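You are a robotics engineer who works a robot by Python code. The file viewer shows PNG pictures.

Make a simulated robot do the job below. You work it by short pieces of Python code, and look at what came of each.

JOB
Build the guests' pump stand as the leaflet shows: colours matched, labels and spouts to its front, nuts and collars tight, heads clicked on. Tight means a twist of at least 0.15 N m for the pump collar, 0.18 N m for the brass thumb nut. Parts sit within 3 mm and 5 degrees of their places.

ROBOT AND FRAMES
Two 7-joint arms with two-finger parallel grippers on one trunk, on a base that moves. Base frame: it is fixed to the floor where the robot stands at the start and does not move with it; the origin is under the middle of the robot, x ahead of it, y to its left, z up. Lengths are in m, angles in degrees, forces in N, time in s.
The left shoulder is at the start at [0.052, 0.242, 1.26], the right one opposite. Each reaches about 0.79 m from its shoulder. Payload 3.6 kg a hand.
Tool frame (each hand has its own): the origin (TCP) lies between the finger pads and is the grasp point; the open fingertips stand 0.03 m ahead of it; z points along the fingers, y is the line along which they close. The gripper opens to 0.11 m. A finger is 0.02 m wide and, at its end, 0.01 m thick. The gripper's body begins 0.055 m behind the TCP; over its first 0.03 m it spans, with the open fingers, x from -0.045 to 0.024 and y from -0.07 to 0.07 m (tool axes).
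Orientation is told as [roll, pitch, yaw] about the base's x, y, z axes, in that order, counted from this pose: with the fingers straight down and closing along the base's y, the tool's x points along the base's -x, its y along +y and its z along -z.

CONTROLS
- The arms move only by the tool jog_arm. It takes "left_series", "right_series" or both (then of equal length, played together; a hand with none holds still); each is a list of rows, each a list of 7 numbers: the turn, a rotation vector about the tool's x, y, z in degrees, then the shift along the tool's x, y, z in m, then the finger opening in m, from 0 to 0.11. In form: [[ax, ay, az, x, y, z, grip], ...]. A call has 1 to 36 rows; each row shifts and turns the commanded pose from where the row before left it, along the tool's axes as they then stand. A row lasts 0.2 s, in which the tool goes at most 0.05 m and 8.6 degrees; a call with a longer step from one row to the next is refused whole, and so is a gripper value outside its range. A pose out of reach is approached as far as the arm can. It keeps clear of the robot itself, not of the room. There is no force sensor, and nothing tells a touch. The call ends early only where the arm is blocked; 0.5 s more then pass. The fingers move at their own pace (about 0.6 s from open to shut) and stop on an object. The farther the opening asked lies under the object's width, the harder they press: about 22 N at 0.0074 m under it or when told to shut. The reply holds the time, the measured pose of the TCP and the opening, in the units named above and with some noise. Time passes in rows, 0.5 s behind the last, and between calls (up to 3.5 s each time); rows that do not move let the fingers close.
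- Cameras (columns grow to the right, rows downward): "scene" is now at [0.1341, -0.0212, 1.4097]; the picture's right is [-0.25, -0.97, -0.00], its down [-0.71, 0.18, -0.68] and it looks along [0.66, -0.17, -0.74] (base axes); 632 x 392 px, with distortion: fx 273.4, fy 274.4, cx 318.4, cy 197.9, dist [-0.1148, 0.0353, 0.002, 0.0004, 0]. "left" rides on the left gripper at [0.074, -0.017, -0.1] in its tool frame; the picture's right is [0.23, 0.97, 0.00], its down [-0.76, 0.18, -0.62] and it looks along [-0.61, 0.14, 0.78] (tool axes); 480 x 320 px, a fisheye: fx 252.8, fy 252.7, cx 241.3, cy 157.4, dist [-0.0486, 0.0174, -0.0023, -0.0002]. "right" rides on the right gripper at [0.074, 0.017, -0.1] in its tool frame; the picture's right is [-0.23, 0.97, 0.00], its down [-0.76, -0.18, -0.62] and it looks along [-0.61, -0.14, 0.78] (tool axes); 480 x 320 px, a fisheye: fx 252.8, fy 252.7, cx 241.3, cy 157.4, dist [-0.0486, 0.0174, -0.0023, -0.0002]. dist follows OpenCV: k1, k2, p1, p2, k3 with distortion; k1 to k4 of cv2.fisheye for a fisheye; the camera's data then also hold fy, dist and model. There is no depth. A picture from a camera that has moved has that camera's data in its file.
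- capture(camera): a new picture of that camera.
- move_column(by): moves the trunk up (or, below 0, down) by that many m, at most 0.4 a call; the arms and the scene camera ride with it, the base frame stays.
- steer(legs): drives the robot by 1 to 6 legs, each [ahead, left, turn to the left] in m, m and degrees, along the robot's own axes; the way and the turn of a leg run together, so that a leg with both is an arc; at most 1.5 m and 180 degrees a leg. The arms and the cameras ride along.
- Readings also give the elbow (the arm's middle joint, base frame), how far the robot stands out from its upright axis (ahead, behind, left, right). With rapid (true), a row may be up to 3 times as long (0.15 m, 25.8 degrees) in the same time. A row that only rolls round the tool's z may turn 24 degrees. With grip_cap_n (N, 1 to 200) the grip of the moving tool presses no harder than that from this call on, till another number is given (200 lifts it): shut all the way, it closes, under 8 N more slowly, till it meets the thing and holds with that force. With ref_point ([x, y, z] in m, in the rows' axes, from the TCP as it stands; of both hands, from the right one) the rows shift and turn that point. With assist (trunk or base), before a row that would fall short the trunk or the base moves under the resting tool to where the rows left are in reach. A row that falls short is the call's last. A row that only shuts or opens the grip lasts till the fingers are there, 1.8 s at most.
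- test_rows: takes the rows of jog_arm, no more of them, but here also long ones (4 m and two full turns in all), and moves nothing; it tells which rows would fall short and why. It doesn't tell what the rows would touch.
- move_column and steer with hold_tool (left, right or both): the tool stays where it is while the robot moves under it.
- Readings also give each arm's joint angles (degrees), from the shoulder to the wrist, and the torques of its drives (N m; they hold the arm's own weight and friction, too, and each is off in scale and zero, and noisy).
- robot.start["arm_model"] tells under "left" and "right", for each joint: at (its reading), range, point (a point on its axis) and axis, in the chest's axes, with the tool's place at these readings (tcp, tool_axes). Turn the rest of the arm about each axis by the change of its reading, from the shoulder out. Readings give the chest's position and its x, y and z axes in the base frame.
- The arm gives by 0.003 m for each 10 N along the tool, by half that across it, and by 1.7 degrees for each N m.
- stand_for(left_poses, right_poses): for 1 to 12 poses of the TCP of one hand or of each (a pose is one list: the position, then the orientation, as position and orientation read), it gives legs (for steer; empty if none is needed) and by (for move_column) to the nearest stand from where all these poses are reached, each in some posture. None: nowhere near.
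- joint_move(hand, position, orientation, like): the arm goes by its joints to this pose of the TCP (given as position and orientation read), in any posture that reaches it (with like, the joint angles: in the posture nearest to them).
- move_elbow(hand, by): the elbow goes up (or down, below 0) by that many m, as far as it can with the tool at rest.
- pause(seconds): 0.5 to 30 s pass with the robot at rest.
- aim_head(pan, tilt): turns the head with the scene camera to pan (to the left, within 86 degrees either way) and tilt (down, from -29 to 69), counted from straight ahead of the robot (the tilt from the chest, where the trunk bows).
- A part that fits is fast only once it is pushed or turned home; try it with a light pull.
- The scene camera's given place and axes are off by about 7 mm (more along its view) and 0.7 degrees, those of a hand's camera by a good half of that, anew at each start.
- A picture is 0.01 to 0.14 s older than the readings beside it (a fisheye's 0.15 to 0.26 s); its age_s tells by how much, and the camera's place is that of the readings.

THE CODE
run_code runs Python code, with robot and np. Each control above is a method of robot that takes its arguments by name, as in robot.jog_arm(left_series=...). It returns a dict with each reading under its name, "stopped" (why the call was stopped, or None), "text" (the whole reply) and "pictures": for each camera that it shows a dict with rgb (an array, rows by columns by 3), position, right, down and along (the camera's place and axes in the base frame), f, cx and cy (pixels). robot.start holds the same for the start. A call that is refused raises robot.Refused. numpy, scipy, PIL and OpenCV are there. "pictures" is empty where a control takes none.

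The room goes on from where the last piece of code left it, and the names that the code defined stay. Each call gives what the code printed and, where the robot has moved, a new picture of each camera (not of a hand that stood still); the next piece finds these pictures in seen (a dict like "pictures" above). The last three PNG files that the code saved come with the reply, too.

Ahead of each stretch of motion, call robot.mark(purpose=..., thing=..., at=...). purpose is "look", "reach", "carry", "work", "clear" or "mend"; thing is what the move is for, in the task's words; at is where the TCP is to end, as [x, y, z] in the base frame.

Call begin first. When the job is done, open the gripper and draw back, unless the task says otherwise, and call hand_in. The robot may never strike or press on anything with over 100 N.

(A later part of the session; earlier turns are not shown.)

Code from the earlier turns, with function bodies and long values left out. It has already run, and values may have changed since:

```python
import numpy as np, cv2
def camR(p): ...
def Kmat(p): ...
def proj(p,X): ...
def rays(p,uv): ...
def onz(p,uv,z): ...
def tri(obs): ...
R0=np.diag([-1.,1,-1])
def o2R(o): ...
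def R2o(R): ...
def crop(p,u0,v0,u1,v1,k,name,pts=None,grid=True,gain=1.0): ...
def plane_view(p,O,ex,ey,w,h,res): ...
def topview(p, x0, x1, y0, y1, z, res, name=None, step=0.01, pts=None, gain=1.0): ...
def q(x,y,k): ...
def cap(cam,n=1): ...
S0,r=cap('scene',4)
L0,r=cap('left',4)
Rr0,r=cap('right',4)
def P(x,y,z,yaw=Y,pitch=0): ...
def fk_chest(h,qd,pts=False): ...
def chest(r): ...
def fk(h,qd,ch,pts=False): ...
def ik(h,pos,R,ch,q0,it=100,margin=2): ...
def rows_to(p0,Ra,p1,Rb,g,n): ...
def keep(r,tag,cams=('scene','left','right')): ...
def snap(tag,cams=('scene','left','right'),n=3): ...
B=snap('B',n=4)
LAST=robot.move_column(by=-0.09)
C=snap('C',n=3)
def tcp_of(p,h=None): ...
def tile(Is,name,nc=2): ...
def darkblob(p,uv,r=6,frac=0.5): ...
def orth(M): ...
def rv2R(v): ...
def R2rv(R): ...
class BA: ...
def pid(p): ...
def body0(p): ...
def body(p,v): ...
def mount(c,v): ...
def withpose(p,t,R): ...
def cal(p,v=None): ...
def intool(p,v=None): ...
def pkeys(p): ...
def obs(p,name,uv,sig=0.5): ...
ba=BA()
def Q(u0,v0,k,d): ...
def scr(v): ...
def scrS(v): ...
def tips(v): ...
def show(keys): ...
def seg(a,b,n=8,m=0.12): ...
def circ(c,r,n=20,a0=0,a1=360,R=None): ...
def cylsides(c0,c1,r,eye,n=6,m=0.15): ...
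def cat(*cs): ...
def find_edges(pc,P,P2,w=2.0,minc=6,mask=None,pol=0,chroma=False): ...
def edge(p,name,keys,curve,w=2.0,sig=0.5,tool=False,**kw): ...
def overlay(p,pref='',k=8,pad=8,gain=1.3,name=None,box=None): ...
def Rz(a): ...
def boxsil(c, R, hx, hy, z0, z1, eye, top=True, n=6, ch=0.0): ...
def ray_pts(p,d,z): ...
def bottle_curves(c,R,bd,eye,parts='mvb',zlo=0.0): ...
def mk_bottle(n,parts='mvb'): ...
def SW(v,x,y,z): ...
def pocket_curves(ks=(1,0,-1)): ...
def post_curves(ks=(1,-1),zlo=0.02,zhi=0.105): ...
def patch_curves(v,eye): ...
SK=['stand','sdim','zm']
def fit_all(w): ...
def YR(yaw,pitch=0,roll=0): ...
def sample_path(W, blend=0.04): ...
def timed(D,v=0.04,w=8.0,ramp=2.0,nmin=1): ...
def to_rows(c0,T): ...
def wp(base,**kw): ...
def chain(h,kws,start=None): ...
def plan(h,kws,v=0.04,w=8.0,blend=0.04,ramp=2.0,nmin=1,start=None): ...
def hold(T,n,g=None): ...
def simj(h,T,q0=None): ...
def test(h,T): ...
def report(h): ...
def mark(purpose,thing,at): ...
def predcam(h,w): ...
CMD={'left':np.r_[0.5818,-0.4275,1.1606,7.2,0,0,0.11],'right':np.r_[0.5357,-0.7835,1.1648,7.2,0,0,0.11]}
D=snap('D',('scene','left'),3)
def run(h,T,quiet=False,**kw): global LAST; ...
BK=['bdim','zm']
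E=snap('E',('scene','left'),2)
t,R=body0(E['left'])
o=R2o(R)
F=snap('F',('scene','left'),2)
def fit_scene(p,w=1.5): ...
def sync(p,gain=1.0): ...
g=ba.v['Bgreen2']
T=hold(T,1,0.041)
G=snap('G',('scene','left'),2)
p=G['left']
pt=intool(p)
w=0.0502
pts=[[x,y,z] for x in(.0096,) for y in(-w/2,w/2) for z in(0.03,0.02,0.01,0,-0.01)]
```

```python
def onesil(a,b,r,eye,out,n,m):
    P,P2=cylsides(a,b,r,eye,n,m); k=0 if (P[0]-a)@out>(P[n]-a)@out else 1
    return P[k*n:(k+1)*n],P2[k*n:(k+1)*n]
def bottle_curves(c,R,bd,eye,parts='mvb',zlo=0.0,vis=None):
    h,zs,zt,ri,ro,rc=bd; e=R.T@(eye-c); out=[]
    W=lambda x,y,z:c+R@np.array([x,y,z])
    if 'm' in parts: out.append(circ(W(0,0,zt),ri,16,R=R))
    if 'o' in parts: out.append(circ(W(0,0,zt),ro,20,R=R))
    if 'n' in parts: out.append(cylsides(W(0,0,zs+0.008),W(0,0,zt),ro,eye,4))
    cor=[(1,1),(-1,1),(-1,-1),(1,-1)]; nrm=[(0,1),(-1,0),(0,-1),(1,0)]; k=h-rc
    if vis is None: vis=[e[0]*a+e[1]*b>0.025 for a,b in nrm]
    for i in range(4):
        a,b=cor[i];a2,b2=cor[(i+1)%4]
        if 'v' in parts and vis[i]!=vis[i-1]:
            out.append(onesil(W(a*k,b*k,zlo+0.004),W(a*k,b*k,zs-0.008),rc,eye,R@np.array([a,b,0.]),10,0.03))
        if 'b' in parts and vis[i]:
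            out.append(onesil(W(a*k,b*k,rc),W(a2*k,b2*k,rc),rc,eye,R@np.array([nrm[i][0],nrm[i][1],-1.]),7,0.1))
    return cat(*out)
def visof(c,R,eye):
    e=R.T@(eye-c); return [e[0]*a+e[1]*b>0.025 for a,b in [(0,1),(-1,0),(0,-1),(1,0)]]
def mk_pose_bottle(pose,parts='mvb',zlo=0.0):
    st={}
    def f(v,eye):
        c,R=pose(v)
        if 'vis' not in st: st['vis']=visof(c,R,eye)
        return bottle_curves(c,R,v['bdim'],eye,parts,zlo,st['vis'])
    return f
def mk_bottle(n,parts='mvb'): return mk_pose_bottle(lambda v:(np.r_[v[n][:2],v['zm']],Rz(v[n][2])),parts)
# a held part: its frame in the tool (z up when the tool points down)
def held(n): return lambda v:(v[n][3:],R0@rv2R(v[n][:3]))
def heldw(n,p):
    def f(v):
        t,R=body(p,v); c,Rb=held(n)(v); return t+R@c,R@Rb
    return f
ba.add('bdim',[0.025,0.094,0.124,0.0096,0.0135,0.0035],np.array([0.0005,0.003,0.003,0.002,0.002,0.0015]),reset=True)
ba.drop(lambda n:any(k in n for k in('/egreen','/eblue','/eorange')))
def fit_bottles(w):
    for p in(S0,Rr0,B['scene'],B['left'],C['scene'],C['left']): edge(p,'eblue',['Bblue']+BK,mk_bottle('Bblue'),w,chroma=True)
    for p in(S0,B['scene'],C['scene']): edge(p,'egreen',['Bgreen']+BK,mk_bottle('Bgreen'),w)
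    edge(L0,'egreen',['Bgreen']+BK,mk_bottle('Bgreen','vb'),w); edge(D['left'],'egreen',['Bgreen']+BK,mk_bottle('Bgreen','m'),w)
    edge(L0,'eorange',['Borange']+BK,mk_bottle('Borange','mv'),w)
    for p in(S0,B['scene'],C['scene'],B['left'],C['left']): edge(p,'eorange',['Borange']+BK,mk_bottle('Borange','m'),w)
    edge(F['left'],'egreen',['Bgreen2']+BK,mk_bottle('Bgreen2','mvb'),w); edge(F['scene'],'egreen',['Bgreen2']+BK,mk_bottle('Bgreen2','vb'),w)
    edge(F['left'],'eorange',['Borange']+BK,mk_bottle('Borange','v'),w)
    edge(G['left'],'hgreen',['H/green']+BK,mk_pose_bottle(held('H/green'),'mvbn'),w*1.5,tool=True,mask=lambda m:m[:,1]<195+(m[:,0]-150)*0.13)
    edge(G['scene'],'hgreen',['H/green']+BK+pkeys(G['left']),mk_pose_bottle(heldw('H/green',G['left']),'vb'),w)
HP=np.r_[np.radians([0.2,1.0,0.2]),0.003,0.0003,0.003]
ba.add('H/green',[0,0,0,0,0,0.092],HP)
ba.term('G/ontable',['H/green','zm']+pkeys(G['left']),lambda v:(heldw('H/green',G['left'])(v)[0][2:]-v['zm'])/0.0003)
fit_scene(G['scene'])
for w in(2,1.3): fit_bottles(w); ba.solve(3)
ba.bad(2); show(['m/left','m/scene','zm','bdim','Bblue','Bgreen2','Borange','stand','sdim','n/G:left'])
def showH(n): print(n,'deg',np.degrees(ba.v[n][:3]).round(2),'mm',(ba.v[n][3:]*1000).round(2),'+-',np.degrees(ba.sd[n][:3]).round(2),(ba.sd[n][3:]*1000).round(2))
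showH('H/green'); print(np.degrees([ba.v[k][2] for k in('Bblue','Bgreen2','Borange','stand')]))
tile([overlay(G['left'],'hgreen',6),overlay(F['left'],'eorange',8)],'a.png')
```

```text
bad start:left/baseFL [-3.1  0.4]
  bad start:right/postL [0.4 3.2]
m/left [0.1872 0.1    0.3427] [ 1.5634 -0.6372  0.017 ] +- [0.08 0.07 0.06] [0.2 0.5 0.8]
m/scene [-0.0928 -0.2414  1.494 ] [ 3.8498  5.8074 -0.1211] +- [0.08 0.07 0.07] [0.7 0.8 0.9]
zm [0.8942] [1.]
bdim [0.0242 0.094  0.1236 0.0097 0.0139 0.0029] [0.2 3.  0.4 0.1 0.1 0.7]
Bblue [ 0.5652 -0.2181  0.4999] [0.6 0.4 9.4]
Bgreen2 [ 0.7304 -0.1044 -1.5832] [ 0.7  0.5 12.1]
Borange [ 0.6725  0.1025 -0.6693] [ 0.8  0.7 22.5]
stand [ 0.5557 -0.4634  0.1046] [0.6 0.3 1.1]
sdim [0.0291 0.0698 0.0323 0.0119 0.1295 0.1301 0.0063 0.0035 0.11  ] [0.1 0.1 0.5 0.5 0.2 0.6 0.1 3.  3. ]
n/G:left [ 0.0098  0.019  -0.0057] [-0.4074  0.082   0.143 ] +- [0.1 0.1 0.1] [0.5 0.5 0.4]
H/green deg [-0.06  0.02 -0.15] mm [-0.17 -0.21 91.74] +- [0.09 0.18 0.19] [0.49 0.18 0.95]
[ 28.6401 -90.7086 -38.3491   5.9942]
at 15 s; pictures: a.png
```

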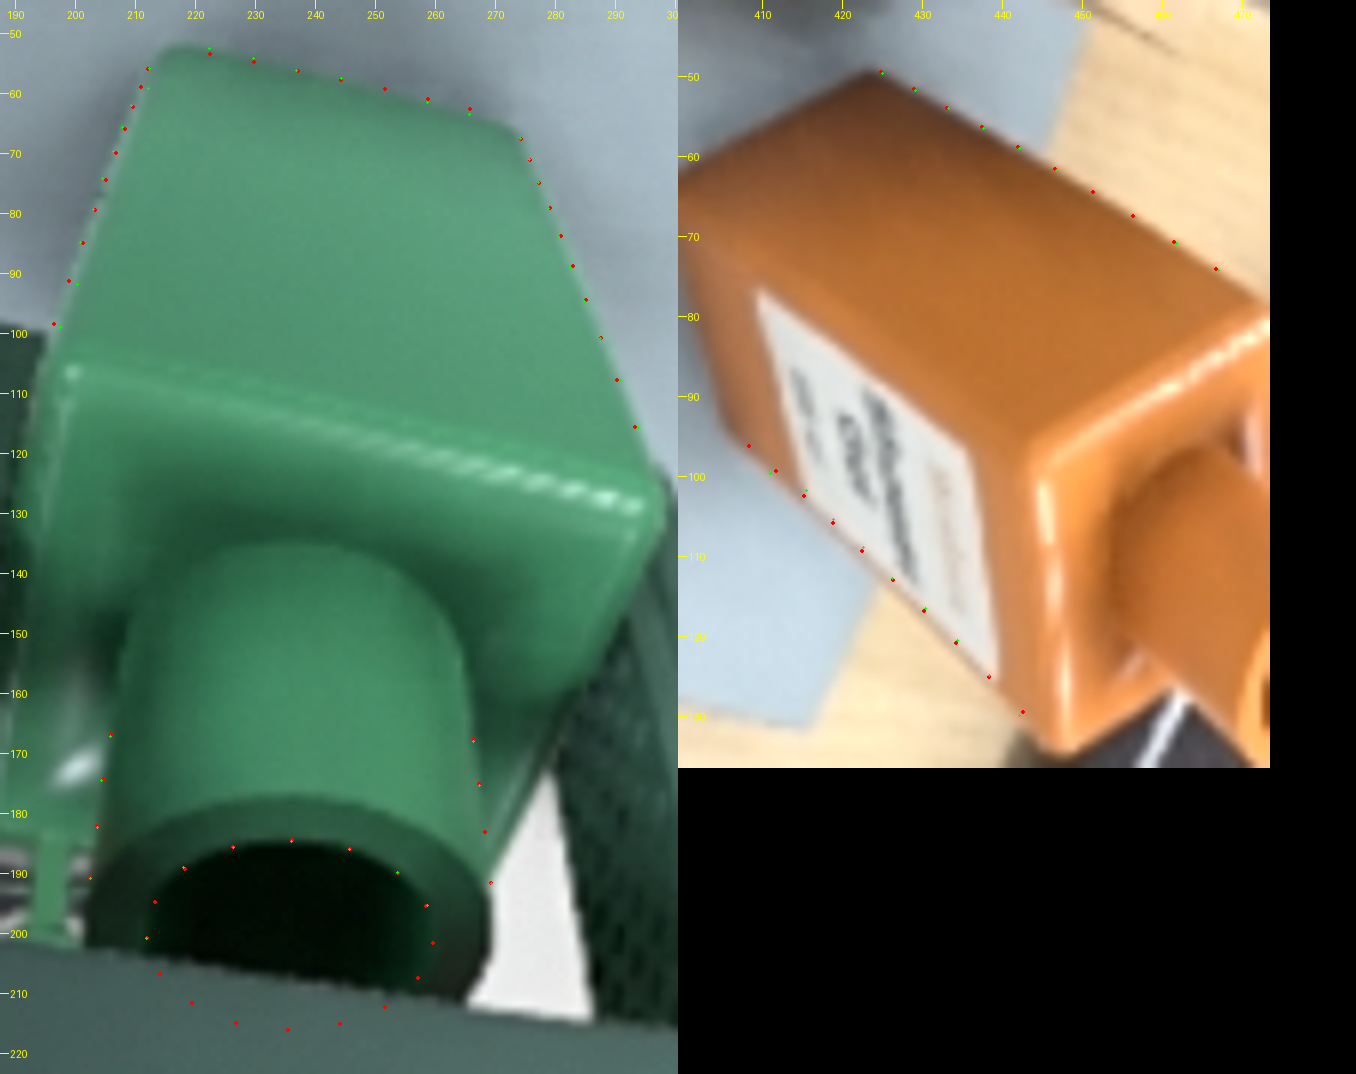

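```python
SY=np.degrees(ba.v['stand'][2])
c=SW(ba.v,0,0.07,0); print(c)
mark('carry','green bottle',[c[0],c[1],0.998])
T=plan('left',[dict(z=1.045),dict(p=[0.69,-0.33,1.048],yaw=-60),dict(p=[0.63,-0.386,1.045],yaw=SY-90),dict(p=[c[0],c[1],1.029])],v=0.04,w=8,blend=0.035)
print(len(T),test('left',T)); Qs,e=simj('left',T); print(Qs[-1].round(0),e)
run('left',T)
Hh=snap('H',('scene','left'),2)
```

```text
[ 0.5484 -0.3938  0.8942]
16 every row is in reach
[ 110.   21.  -91.  115.  134. -107.   37.] 0.00016348849681075661
t18.9 left cmd [ 0.5484 -0.3938  1.029 ] [-84.   0.   0.] err mm [ 0.1 -0.2 -2.5] deg [ 0.  -0.2 -0.3] w 0.0502 stop None
    q [110.3, 21.1, -92.2, 115.8, 133.2, -105.4, 36.4] tq [13.86, -2.36, 4.99, -0.91, 0.2, 0.0, 0.32] chest z 1.1714 elb [0.5035, -0.106, 1.2263]
at 19 s; pictures: scene, left
```

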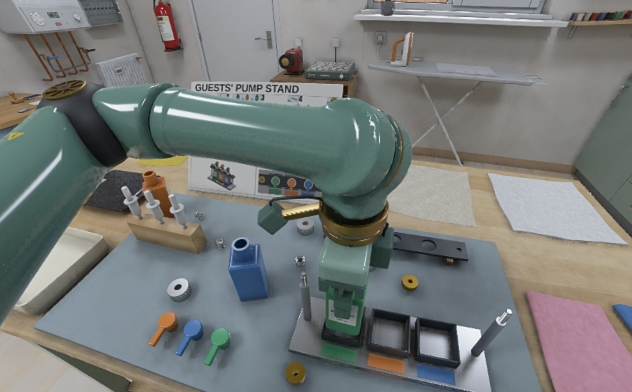

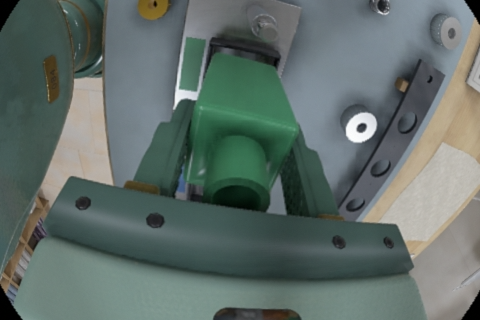

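```python
def ring_curve(n,r,nn=16): return lambda v,eye:circ(v[n],v[r[0]][r[1]],nn)
p=Hh['left']; ps=Hh['scene']
ba.add('H/green2',ba.v['H/green'],HP); ba.p0['H/green2'][:3]=0; ba.p0['H/green2'][4]=0
ba.add('cdim',[0.0175,0.0055],0.003); ba.add('ndim',[0.0135,0.003],0.003)
def disc(n,dim): return lambda v,eye:cat(circ(v[n],v[dim][0],20),circ(v[n],v[dim][1],8))
def inpoly(poly):
    from matplotlib.path import Path
    P_=Path(poly); return lambda m:P_.contains_points(m)
def inpoly(poly):
    poly=np.array(poly,np.float32); return lambda m:np.array([cv2.pointPolygonTest(poly,(float(a),float(b)),False)>0 for a,b in m])
for w in(2.5,1.3):
    edge(p,'hgreen',['H/green2']+BK,mk_pose_bottle(held('H/green2'),'mvbn'),w,tool=True,mask=lambda m:m[:,1]<195+(m[:,0]-150)*0.13)
    edge(ps,'spock',SK,pocket_curves((0,-1)),w);edge(ps,'spatch',SK+['patch'],patch_curves,w,chroma=True); edge(ps,'spost',SK,post_curves((-1,)),w)
    edge(p,'spatch',SK+['patch'],patch_curves,w,chroma=True,mask=inpoly([(170,20),(215,20),(196,97),(170,97)]))
    ba.solve(2,free=['H/green2','n/H:left','n/H:scene'])
showH('H/green2'); show(['n/H:left','n/H:scene'])
def pocket_pts(k,h=0.029,z=None,n=12):
    z=ba.v['sdim'][2] if z is None else z; y=k*0.07
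    c=[SW(ba.v,a*h,y+b*h,z) for a,b in((1,1),(-1,1),(-1,-1),(1,-1))]
    return np.vstack([seg(c[i],c[(i+1)%4],n,0)[0] for i in range(4)])
pc=cal(p); 
pts=np.vstack([proj(pc,pocket_pts(1)),proj(pc,[ba.v[k] for k in('col2','col3','nut1','plL','postL','baseBL','baseFL')])])
crop(p,130,0,470,150,5,'a.png',pts=pts,gain=1.6)
crop(p,185,10,305,110,12,'b.png',gain=2.2,pts=pts)
cb,Rb=heldw('H/green2',p)(ba.v)
crop(ps,295,270,385,370,12,'c.png',gain=1.8,pts=np.vstack([proj(cal(ps),pocket_pts(1)),proj(cal(ps),bottle_curves(cb,Rb,ba.v['bdim'],ps['position'],'vb')[0])]))
```

```text
H/green2 deg [-0.02 -0.26 -0.04] mm [-0.   -0.23 90.84] +- [0.08 0.14 0.19] [0.15 0.13 0.33]
n/H:left [-0.0124 -0.0635  0.0074] [ 1.1095 -0.1931  0.0381] +- [0.1  0.09 0.1 ] [0.2 0.3 0.5]
n/H:scene [ 0.0131 -0.0119 -0.0303] [ 0.0021 -0.0372 -0.1157] +- [0.06 0.06 0.06] [0.5 0.5 0.5]
at 19 s; pictures: a.png, b.png, c.png
```

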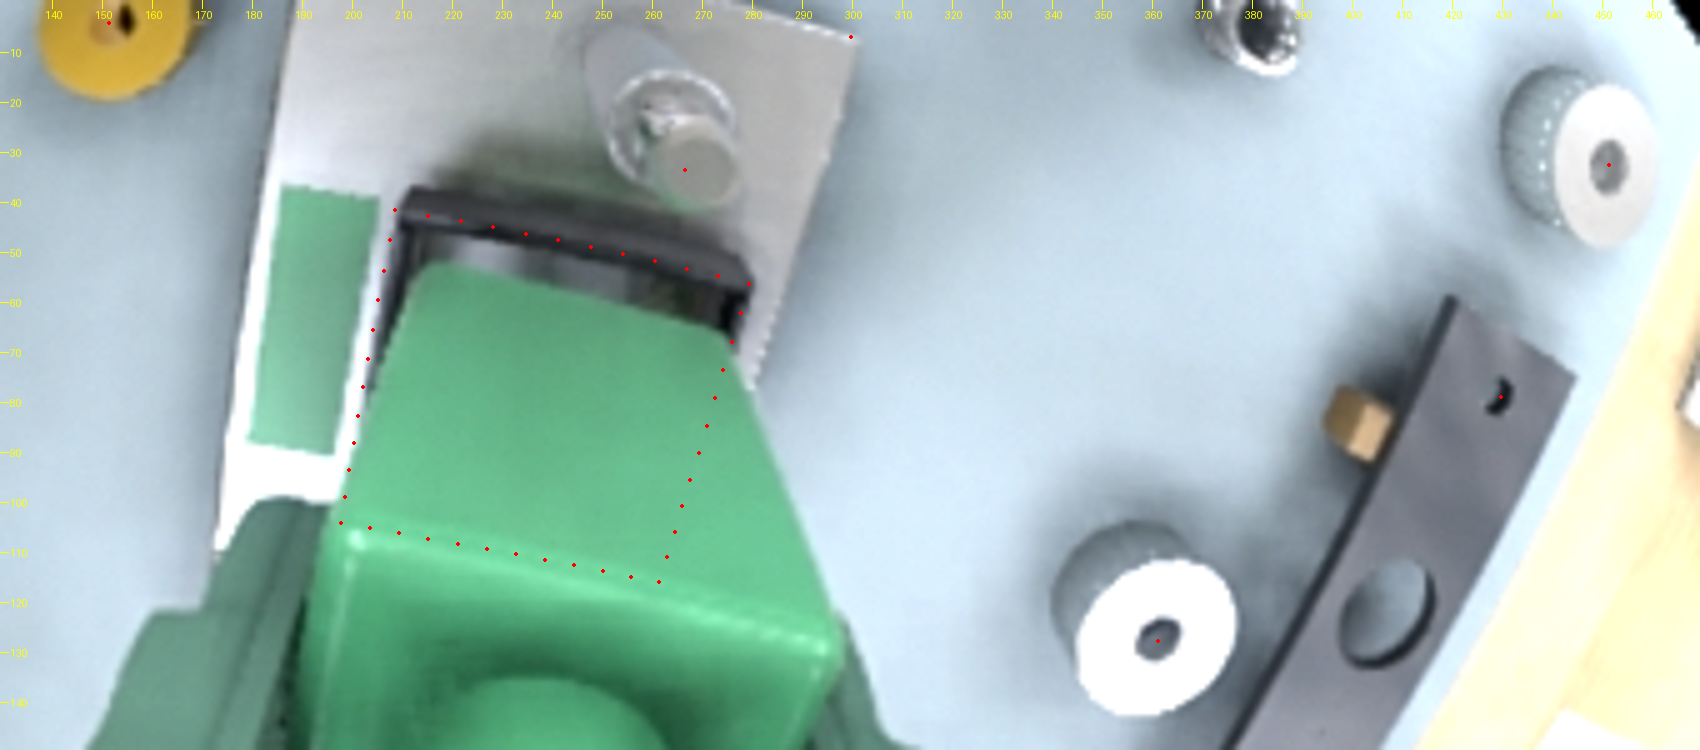

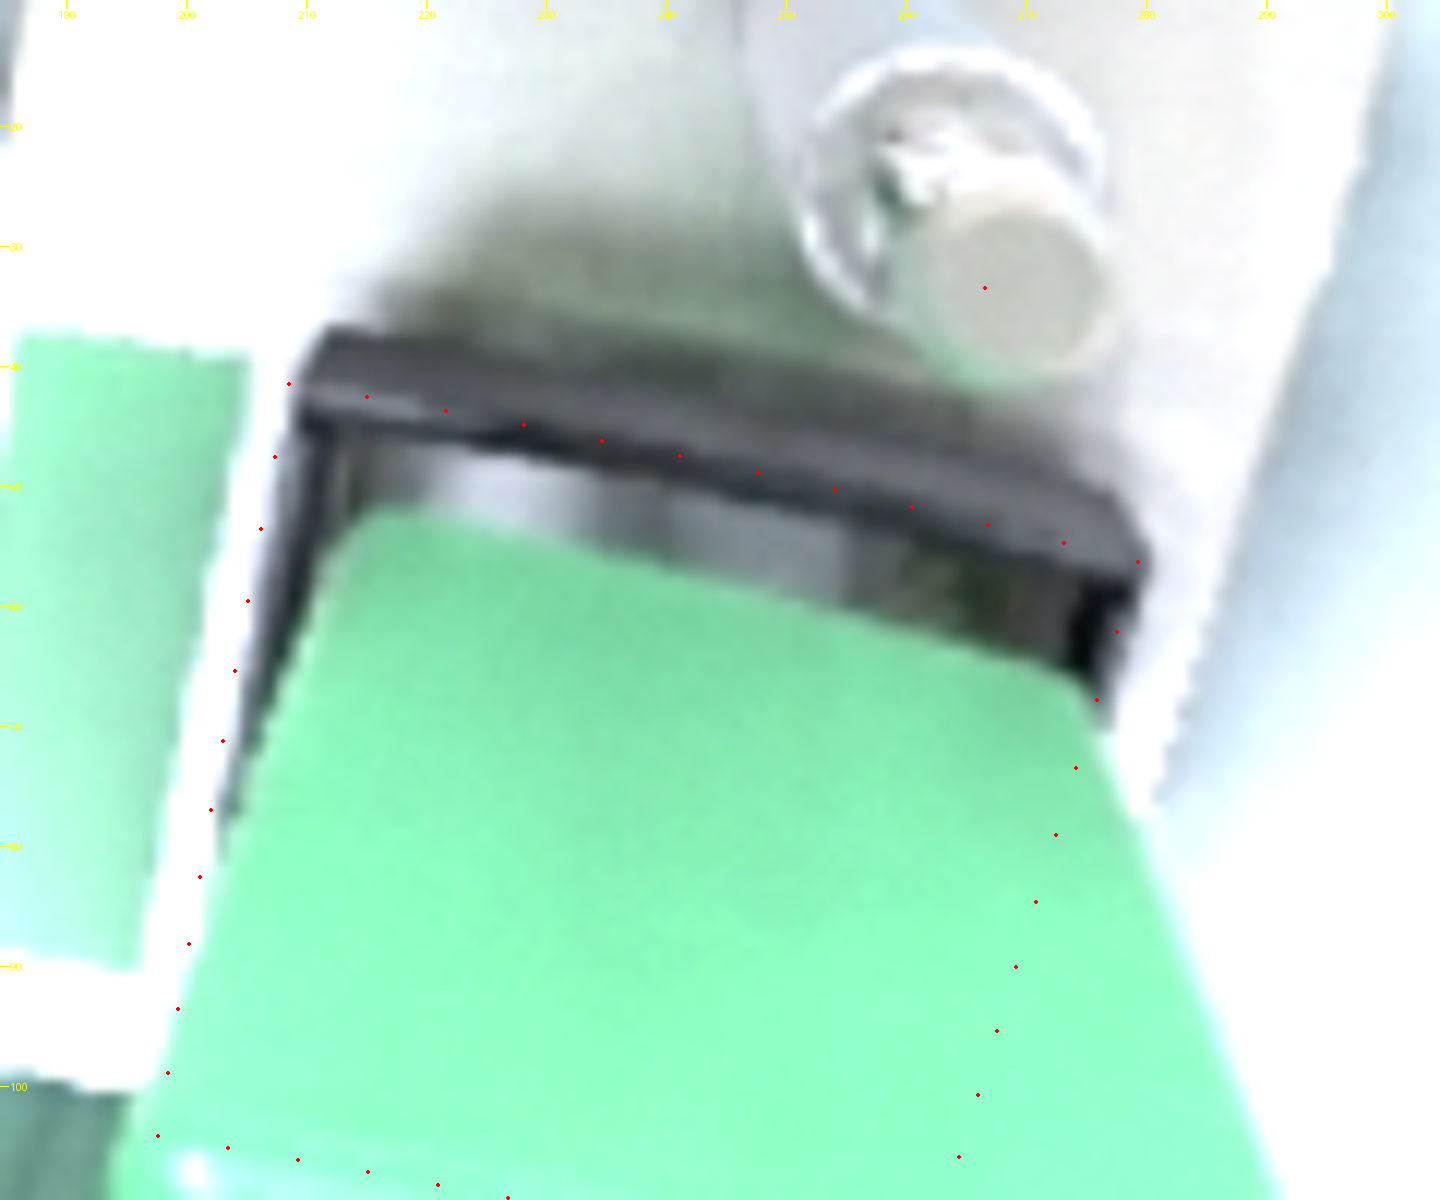

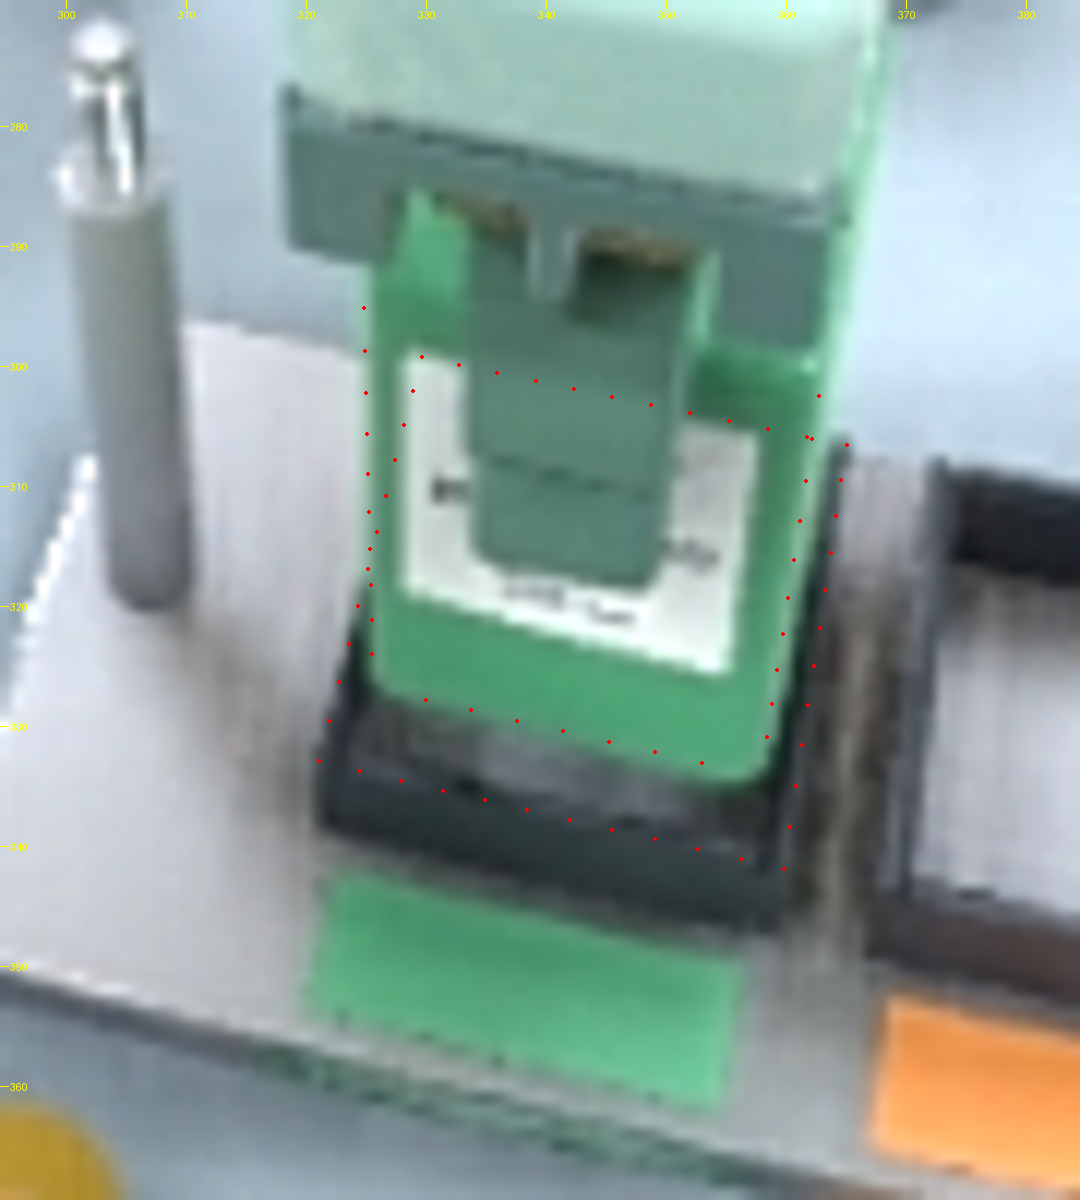

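```python
def vis_mask_left(width):
    # free part of the left picture for a given opening (fingers and body left out)
    pt=intool(C['left']); polys=[]
    for g in(1,-1):
        P_=[[x,g*(width/2+y),z] for x in(-.0115,.0115) for y,z in((-0.001,0.031),(0.011,0.031),(0.019,0.004),(0.021,-0.055),(-0.001,-0.055))]
        polys.append(cv2.convexHull(proj(pt,P_).astype(np.float32))[:,0])
    def f(m):
        ok=m[:,1]<np.interp(m[:,0],[0,70,150,240,330,420,480],[150,174,191,204,214,219,219])
        for po in polys: ok&=np.array([cv2.pointPolygonTest(po,(float(a),float(b)),True)<-1.5 for a,b in m])
        return ok&(np.hypot(m[:,0]-241,m[:,1]-157)<262)
    return f
def AND(*fs): return lambda m:np.all([f(m) for f in fs],0)
def NOT(f): return lambda m:~f(m)
def cyl_curve(n,dim,hole=True):
    def f(v,eye):
        o=[circ(v[n],v[dim][0],20)]
        if hole: o.append(circ(v[n],v[dim][1],8))
        return cat(*o)
    return f
def fit_discs(p,names,w=1.5,mask=None):
    for n in names:
        dim='cdim' if n.startswith('col') else 'ndim'
        uv=proj(cal(p),ba.v[n])[0]
        if not(0<uv[0]<p['rgb'].shape[1] and -5<uv[1]<p['rgb'].shape[0]): continue
        edge(p,'d'+n,[n,dim],cyl_curve(n,dim),w,mask=mask,minc=10)
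for pp,ns in((G['left'],['col3']),(F['left'],['col3','col2']),(p,['col2','col3','nut1']),(C['left'],['col1','col2','col3','nut2']),(B['left'],['col1','col2','col3','nut2'])):
    fit_discs(pp,ns,2.0)
ba.add('H/green2',ba.v['H/green2'],np.r_[np.radians([0.3,1.0,2]),0.003,0.0005,0.003],reset=True); ba.p0['H/green2'][:3]=0; ba.p0['H/green2'][4]=0
ba.sg['H/green'][2]=np.radians(2)
obs(p,'postL',[268.2,33.7],0.5); obs(p,'baseBL',[300.8,7.0],0.7)
edge(ps,'hgreen',['H/green2']+BK+pkeys(p),mk_pose_bottle(heldw('H/green2',p),'vb'),1.3,chroma=True)
ba.solve(3)
for pp,ns in((G['left'],['col3']),(F['left'],['col3','col2']),(p,['col2','col3','nut1']),(C['left'],['col1','col2','col3','nut2']),(B['left'],['col1','col2','col3','nut2'])):
    fit_discs(pp,ns,1.2)
ba.solve(3); ba.bad(1.8)
showH('H/green');showH('H/green2'); show(['n/H:left','m/left','cdim','ndim','bdim','stand','zm'])
def rel(n,p,k,z=0):
    cb,Rb=heldw(n,p)(ba.v); d=cb-SW(ba.v,0,k,z); print('offset mm (world)',(d*1000).round(2),'tilt deg',np.degrees(np.cross([0,0,1],Rb[:,2]))[:2].round(2),'yaw',round(np.degrees(np.arctan2(Rb[1,0],Rb[0,0])),2)); return d
rel('H/green2',p,0.07,ba.v['sdim'][3])
tile([overlay(p,'hgreen',6),overlay(p,'dcol2',12),overlay(p,'dcol3',12),overlay(p,'dnut1',12)],'a.png')
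```

```text
bad start:left/baseFL [-3.1  0.4]
  bad start:right/postL [0.3 3.4]
  bad C:left/postR [-2.5  0.9]
H/green deg [-0.11 -0.08 -1.67] mm [-0.32 -0.32 91.86] +- [0.09 0.16 0.5 ] [0.37 0.19 0.82]
H/green2 deg [-0.08 -0.29 -1.1 ] mm [-0.24 -0.32 91.23] +- [0.1  0.16 0.42] [0.36 0.21 0.82]
n/H:left [ 0.0119 -0.0735  0.0724] [ 0.5348 -0.314  -0.5989] +- [0.08 0.08 0.06] [0.4 0.4 0.4]
m/left [0.2297 0.1206 0.3605] [ 1.5508 -0.473  -0.0424] +- [0.06 0.06 0.06] [0.2 0.4 0.7]
cdim [0.0192 0.006 ] [0.1 0.1]
ndim [0.0139 0.0038] [0.1 0.2]
bdim [0.0246 0.0941 0.1239 0.0097 0.0138 0.0041] [0.1 3.  0.3 0.1 0.1 0.5]
stand [ 0.5554 -0.4632  0.1042] [0.4 0.3 1. ]
zm [0.8938] [0.8]
offset mm (world) [ 0.45 -0.75 28.21] tilt deg [-0.27 -0.16] yaw -85.2
at 19 s; pictures: none, as the robot has not moved
```

```python
def tool_for(n,c,Rt,yaw_near):
    ch,Rh=held(n)(ba.v); R=Rt@Rh.T; t=np.array(c)-R@ch; o=R2o(R)
    return np.r_[t,yaw_near+(o[2]-yaw_near+180)%360-180,o[1],o[0]]
def P6(w,**kw): return dict(dict(p=w[:3],yaw=w[3],pitch=w[4],roll=w[5]),**kw)
sync(p)
tg=tool_for('H/green2',SW(ba.v,0,0.07,ba.v['sdim'][3]),Rz(ba.v['stand'][2]-np.pi/2),-84); print(tg)
T=plan('left',[P6(tg+[0,0,0.024,0,0,0]),dict(z=tg[2]-0.0005)],v=0.008,blend=0.002,ramp=1.5)
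print(len(T)); run('left',T)
I_=snap('I',('scene','left'),1)
```

```text
sync mm [ 0.2 -0.4 -3.5] deg(y,p,r) [-0.1   0.01  0.22]
[  0.5484  -0.3938   0.9973 -82.9325   0.2891   0.0848]
6
t20.4 left cmd [ 0.5484 -0.3938  0.9968] [-82.9   0.3   0.1] err mm [-0.4  0.5  2.1] deg [ 0.2 -0.1 -0.2] w 0.0501 stop None
    q [107.2, 20.7, -94.3, 116.3, 128.4, -103.8, 37.4] tq [12.87, -3.47, 4.87, -0.91, 0.47, 0.15, 0.15] chest z 1.1714 elb [0.5065, -0.1069, 1.2047]
at 20 s; pictures: scene, left
```

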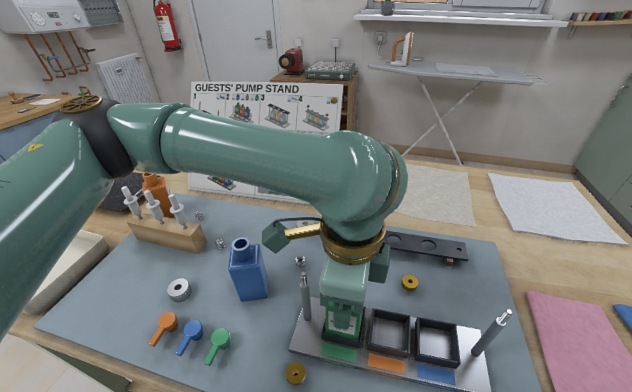

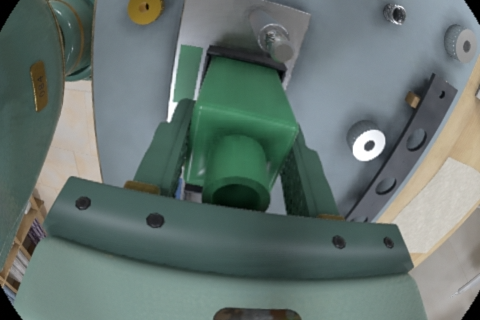

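```python
p=I_['left']
fit_discs(p,['col2','col3','nut1'],2.0); edge(p,'spatch',SK+['patch'],patch_curves,2,chroma=True,mask=inpoly([(165,20),(215,20),(194,99),(165,99)]))
ba.solve(3,free=['n/I:left']); show(['n/I:left']); rel('H/green2',p,0.07,ba.v['sdim'][3])
o=ba.v['Borange']; oy=np.degrees(o[2])+90
mark('clear','green bottle',[0.548,-0.394,1.08])
T0=hold([CMD['left']],0)[:0]
T=plan('left',[dict(z=1.09,g=0.072),dict(p=[0.64,-0.1,1.11],yaw=-10,pitch=0,roll=0,g=0.078),dict(p=[o[0],o[1],1.085],yaw=oy),dict(z=1.052)],v=0.045,w=8.3,blend=0.035,start=wp(CMD['left'],g=0.068))
T=np.vstack([wp(CMD['left'],g=0.068),T]); print(len(T),test('left',T)); Qs,e=simj('left',T); print(Qs[-1].round(0),e)
```

```text
n/I:left [-0.0003  0.0411  0.0685] [0.0607 0.6418 0.3265] +- [0.07 0.08 0.04] [0.2 0.2 0.2]
offset mm (world) [-0.32  1.04  1.95] tilt deg [ 0.21 -0.04] yaw -84.03
22 every row is in reach
[ 120.   52. -117.   52.  142. -110.   77.] 0.00011119971706075773
at 20 s; pictures: scene
```

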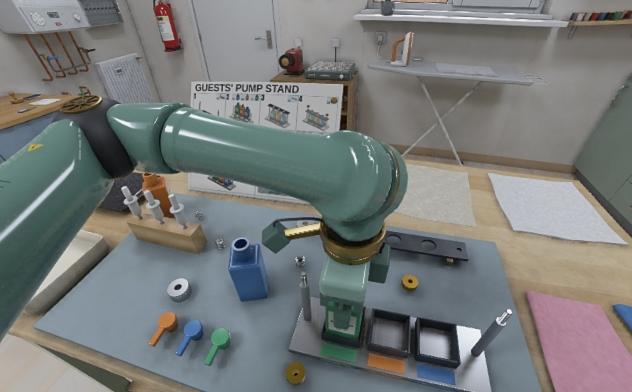

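```python
def release(h,g,kws,**kw):
    st=wp(CMD[h],g=g); T=np.vstack([st,plan(h,kws,start=st,**kw)]); return run(h,T)
mark('clear','green bottle',[0.548,-0.394,1.075])
release('left',0.068,[dict(z=1.075,g=0.072,pitch=0,roll=0)],v=0.04,ramp=1.5)
J=snap('J',('left',),1)
mark('reach','orange bottle',[o[0],o[1],0.986])
T=plan('left',[dict(p=[0.63,-0.12,1.11],yaw=-12,g=0.078),dict(p=[o[0],o[1],1.085],yaw=oy),dict(z=1.052)],v=0.045,w=8.3,blend=0.04)
run('left',T)
K=snap('K',('scene','left'),2)
```

```text
t23.0 left cmd [ 0.5484 -0.3938  1.075 ] [-82.9   0.    0. ] err mm [ 0.3 -0.1  1.6] deg [ 0.2  0.2 -0.3] w 0.0718 stop None
    q [116.4, 20.9, -90.0, 113.0, 142.4, -108.8, 36.8] tq [12.72, -2.12, 4.78, -1.76, 0.02, 0.04, 0.24] chest z 1.1744 elb [0.4956, -0.1095, 1.2611]
t27.2 left cmd [0.6725 0.1028 1.052 ] [51.6  0.   0. ] err mm [-2.4  0.7  2.3] deg [-0.1 -0.   0.1] w 0.0778 stop None
    q [119.3, 52.4, -114.9, 51.9, 140.9, -110.7, 77.4] tq [15.17, -6.45, 3.48, -1.64, -0.02, 0.1, 0.31] chest z 1.1744 elb [0.3929, 0.0274, 1.2328]
at 27 s; pictures: scene, left
```

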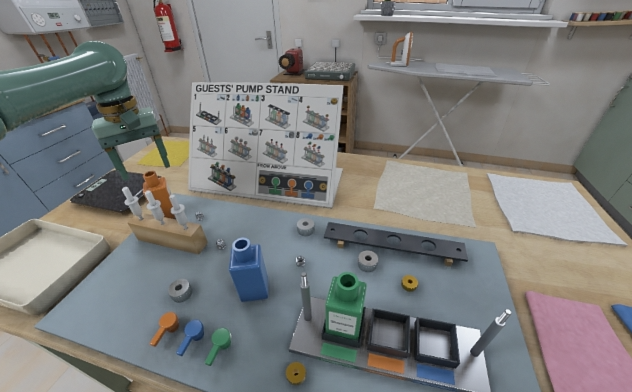

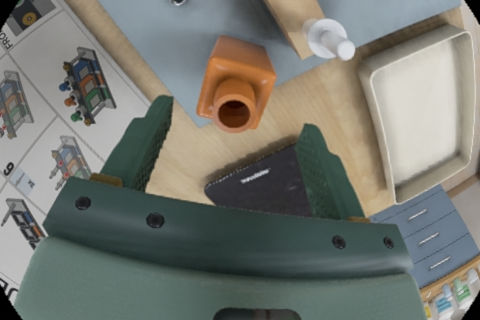

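```python
p=K['left']; ps=K['scene']
ba.add('Sgreen',np.r_[SW(ba.v,0,0.07,0)[:2],ba.v['stand'][2]+np.pi,ba.v['zm']+ba.v['sdim'][3]],0.05)
def mk_sb(n,parts): return mk_pose_bottle(lambda v:(v[n][[0,1,3]],Rz(v[n][2])),parts,0.03)
for w in(3,1.3):
    edge(p,'eorange',['Borange']+BK,mk_bottle('Borange','mvb'),w)
    edge(ps,'spock',SK,pocket_curves((0,-1)),1.5);edge(ps,'spatch',SK+['patch'],patch_curves,1.5,chroma=True); edge(ps,'spost',SK,post_curves(),1.5)
    edge(ps,'eblue',['Bblue']+BK,mk_bottle('Bblue'),1.5,chroma=True)
    edge(ps,'egreen',['Sgreen']+BK,mk_sb('Sgreen','mv'),w); edge(J['left'],'egreen',['Sgreen']+BK,mk_sb('Sgreen','mv'),w)
    fit_discs(J['left'],['col2','col3','nut1'],min(w,2),mask=vis_mask_left(0.072))
    ba.solve(2)
ba.bad(1.8); show(['Borange','Sgreen','n/K:left','n/J:left','m/left','zm','sdim']); print(np.degrees(ba.v['Borange'][2]),np.degrees(ba.v['Sgreen'][2]),SW(ba.v,0,0.07,ba.v['sdim'][3]))
tile([overlay(p,'eorange',7),overlay(ps,'egreen',9),overlay(J['left'],'egreen',7)],'a.png',3)
crop(p,280,0,380,80,10,'b.png')
```

```text
bad start:left/baseFL [-3.1  0.4]
  bad start:right/postL [0.3 3.3]
  bad C:left/postR [-2.5  0.9]
Borange [ 0.6724  0.1024 -0.7233] [ 0.5  0.5 10.5]
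Sgreen [ 0.5484 -0.3936  3.2688  0.906 ] [0.3 0.3 9.5 0.9]
n/K:left [-0.0373  0.1011  0.0125] [0.1412 0.8802 1.1999] +- [0.09 0.08 0.1 ] [0.4 0.4 0.4]
n/J:left [-0.0379  0.0392  0.0379] [ 0.2592 -0.8357 -0.7722] +- [0.08 0.07 0.06] [0.3 0.4 0.3]
m/left [0.264  0.1143 0.3438] [ 1.5305 -0.2834  0.1034] +- [0.06 0.05 0.05] [0.2 0.4 0.6]
zm [0.8936] [0.8]
sdim [0.0292 0.0699 0.0327 0.0126 0.1295 0.1307 0.0063 0.0035 0.11  ] [0.1 0.1 0.5 0.4 0.2 0.5 0.1 3.  3. ]
-41.442506638462234 187.28966117352817 [ 0.5482 -0.3937  0.9062]
at 27 s; pictures: a.png, b.png
```

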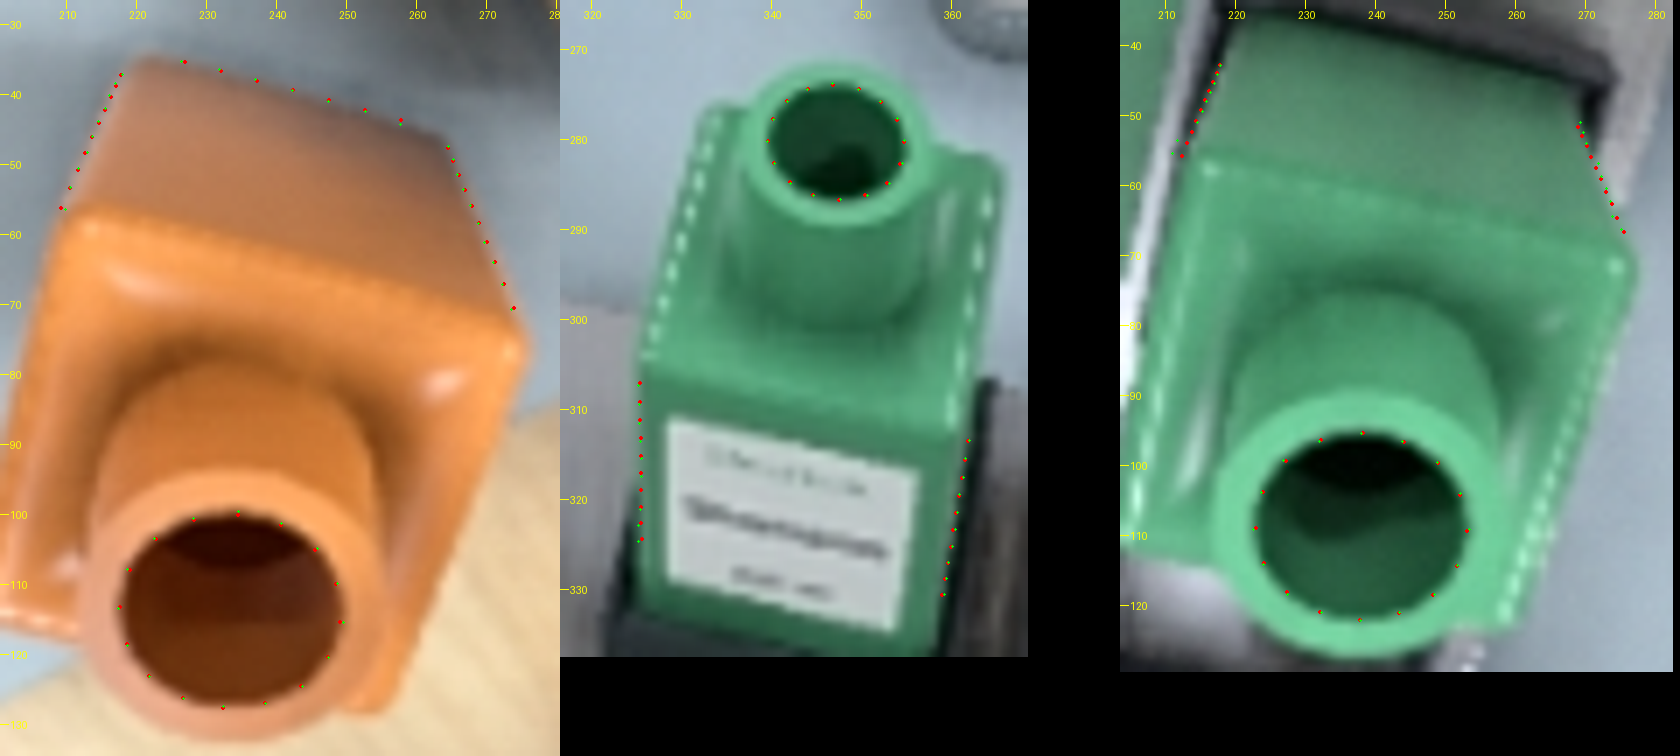

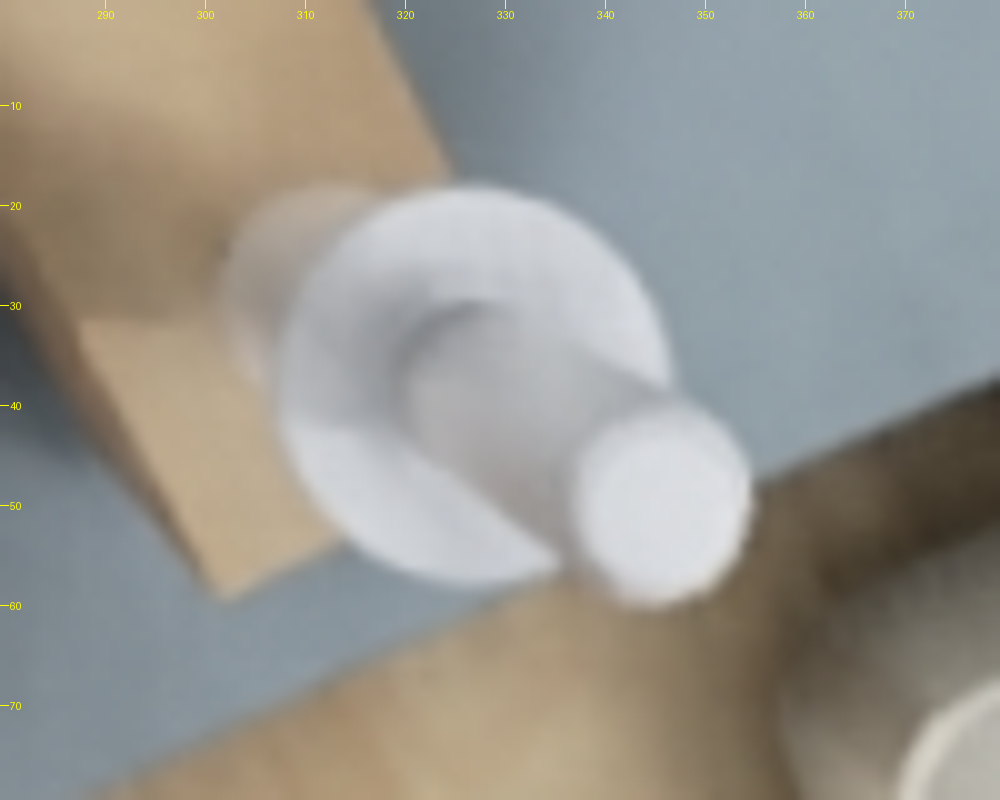

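```python
obs(p,'p1',[345.5,49.8],0.5)
sync(p); o=ba.v['Borange']
mark('reach','orange bottle',[o[0],o[1],0.986])
T=plan('left',[dict(p=[o[0],o[1],1.035],yaw=48,pitch=0,roll=0,g=0.074),dict(z=0.986,g=0.066)],v=0.022,blend=0.01)
run('left',hold(T,1,0.041))
assert 0.046<LAST['left_gripper_width']<0.054
L1=snap('L',('left',),1)
c=SW(ba.v,0,0,0)
mark('carry','orange bottle',[c[0],c[1],0.998])
T=plan('left',[dict(z=1.05,x=0.68,y=0.095),dict(p=[0.70,-0.02,1.06],yaw=18),dict(p=[0.69,-0.37,1.05],yaw=-64),dict(p=[0.635,-0.455,1.045],yaw=SY-90),dict(p=[c[0],c[1],1.031])],v=0.042,w=8.2,blend=0.035)
print(len(T),test('left',T))
run('left',T)
M=snap('M',('scene','left'),2)
```

```text
sync mm [-1.5  2.   3. ] deg(y,p,r) [ 0.2   0.2  -0.01]
t29.2 left cmd [0.6724 0.1024 0.986 ] [48.  0.  0.] err mm [ 0.4 -0.9 -1.5] deg [ 0.1 -0.1 -0.2] w 0.0495 stop None
    q [110.9, 53.8, -112.8, 54.6, 134.2, -100.2, 70.2] tq [14.79, -5.6, 3.52, -1.92, 0.04, 0.06, 0.22] chest z 1.1744 elb [0.3912, 0.0309, 1.2001]
22 every row is in reach
t34.1 left cmd [ 0.5555 -0.4633  1.031 ] [-84.   0.   0.] err mm [-3.1  0.  -3.4] deg [ 0.3  0.1 -0.2] w 0.0495 stop None
    q [111.6, 7.8, -93.6, 105.5, 133.5, -102.8, 37.6] tq [13.08, -1.49, 5.06, -1.52, 0.04, 0.11, 0.31] chest z 1.1741 elb [0.5225, -0.1753, 1.2386]
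at 34 s; pictures: scene, left
```

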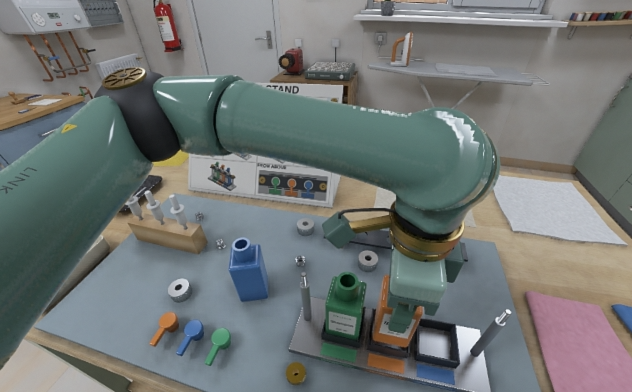

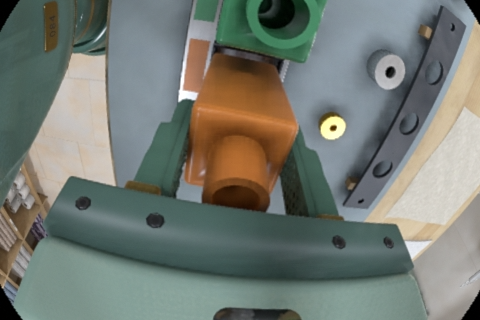

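```python
p=M['left']; ps=M['scene']
HP2=np.r_[np.radians([0.3,1.0,2]),0.003,0.0005,0.003]
ba.add('H/orange',[0,0,0,0,0,0.091],HP2)
ba.add('bar',[0.7551,-0.4408,np.radians(5.8),0.9135],0.05)
ba.add('pdim',[0.022,0.145,0.015,0.07,0.13,0.0045,0.004],0.003) # half width, half length, big r, pitch, small y, small r, thickness
def bar_curves(c,R,d,eye,parts='ehs'):
    hw,hl,rb,pt,ys,rs,th=d; e=R.T@(eye-c); W=lambda x,y,z=0:c+R@np.array([x,y,z]); out=[]
    if 'e' in parts:
        for g in(1,-1):
            z=-th if g*e[0]>0.022 else 0; out.append(seg(W(g*hw,-hl,z),W(g*hw,hl,z),24,0.02))
            z=-th if g*e[1]>0.145 else 0; out.append(seg(W(-hw,g*hl,z),W(hw,g*hl,z),5,0.15))
    for y,r,key in((pt,rb,'h'),(0,rb,'h'),(-pt,rb,'h'),(ys,rs,'s'),(-ys,rs,'s')):
        if key in parts:
            y0={pt:0.07,0:0,-pt:-0.07,ys:0.13,-ys:-0.13}[y]
            out.append(circ(W(0,y),r,16 if key=='h' else 6,R=R))
    return cat(*out)
def mk_bar(pose,parts='eh'):
    st={}
    def f(v,eye):
        c,R=pose(v)
        if 'eye' not in st: st['eye']=R.T@(eye-c)
        return bar_curves(c,R,v['pdim'],c+R@st['eye'],parts)
    return f
barpose=lambda v:(v['bar'][[0,1,3]],Rz(v['bar'][2]))
bodymask=lambda m:m[:,1]<195+(m[:,0]-150)*0.13
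heldbox=inpoly([(210,48),(280,60),(305,125),(290,230),(175,230),(188,110)])
for w in(2.5,1.3):
    edge(p,'horange',['H/orange']+BK,mk_pose_bottle(held('H/orange'),'mvbn'),w,tool=True,mask=bodymask)
    edge(ps,'spock',SK,pocket_curves((-1,)),1.5);edge(ps,'spatch',SK+['patch'],patch_curves,1.5,chroma=True); edge(ps,'spost',SK,post_curves(),1.5)
    edge(ps,'egreen',['Sgreen']+BK,mk_sb('Sgreen','mv'),1.5)
    edge(p,'spatch',SK+['patch'],patch_curves,w,chroma=True,mask=inpoly([(170,0),(217,0),(208,45),(196,97),(170,97)]))
    edge(p,'egreen',['Sgreen']+BK,mk_sb('Sgreen','mo'),w+1)
    fit_discs(p,['col2','nut2'],w)
    for pp,mk in((p,vis_mask_left(0.05)),(Hh['left'],vis_mask_left(0.05)),(C['left'],vis_mask_left(0.11)),(B['left'],vis_mask_left(0.11)),(F['left'],None),(K['scene'],None),(C['scene'],None)):
        edge(pp,'bar',['bar','pdim'],mk_bar(barpose),min(w,2),mask=mk)
    ba.solve(2)
ba.bad(1.8); showH('H/orange'); show(['n/M:left','m/left','bar','pdim','plL','plR','stand']); print(np.degrees(ba.v['bar'][2]))
rel('H/orange',p,0,ba.v['sdim'][3])
overlay(p,'',5,name='a.png',box=(160,0,480,220)); overlay(K['scene'],'bar',10,name='b.png')
```

```text
bad start:left/baseFL [-3.2  0.4]
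  bad start:right/postL [0.3 3.2]
  bad C:left/postR [-2.4  1. ]
H/orange deg [ 0.35 -0.09 -0.07] mm [-0.43  0.54 91.31] +- [0.11 0.17 0.59] [0.3  0.24 0.78]
n/M:left [-0.1393 -0.1552 -0.0616] [ 0.1305 -0.3916 -0.662 ] +- [0.06 0.06 0.05] [0.3 0.3 0.3]
m/left [0.1984 0.1104 0.3516] [ 1.5244 -0.4128  0.0542] +- [0.05 0.05 0.05] [0.1 0.4 0.6]
bar [ 0.7546 -0.441   0.1072  0.9134] [0.4 0.3 1.2 0.8]
pdim [ 0.0233  0.145   0.0149  0.07    0.13    0.0045 -0.0006] [0.1 0.2 0.1 0.1 3.  3.  0.2]
plL [ 0.7417 -0.3112  0.9146] [1.  0.6 1.3]
plR [ 0.7683 -0.5696  0.9146] [1.  0.6 1.2]
stand [ 0.5556 -0.4632  0.1042] [0.3 0.3 0.9]
6.144580267273351
offset mm (world) [-2.32 -0.24 28.88] tilt deg [ 0.05 -0.34] yaw -84.29
at 34 s; pictures: a.png, b.png
```

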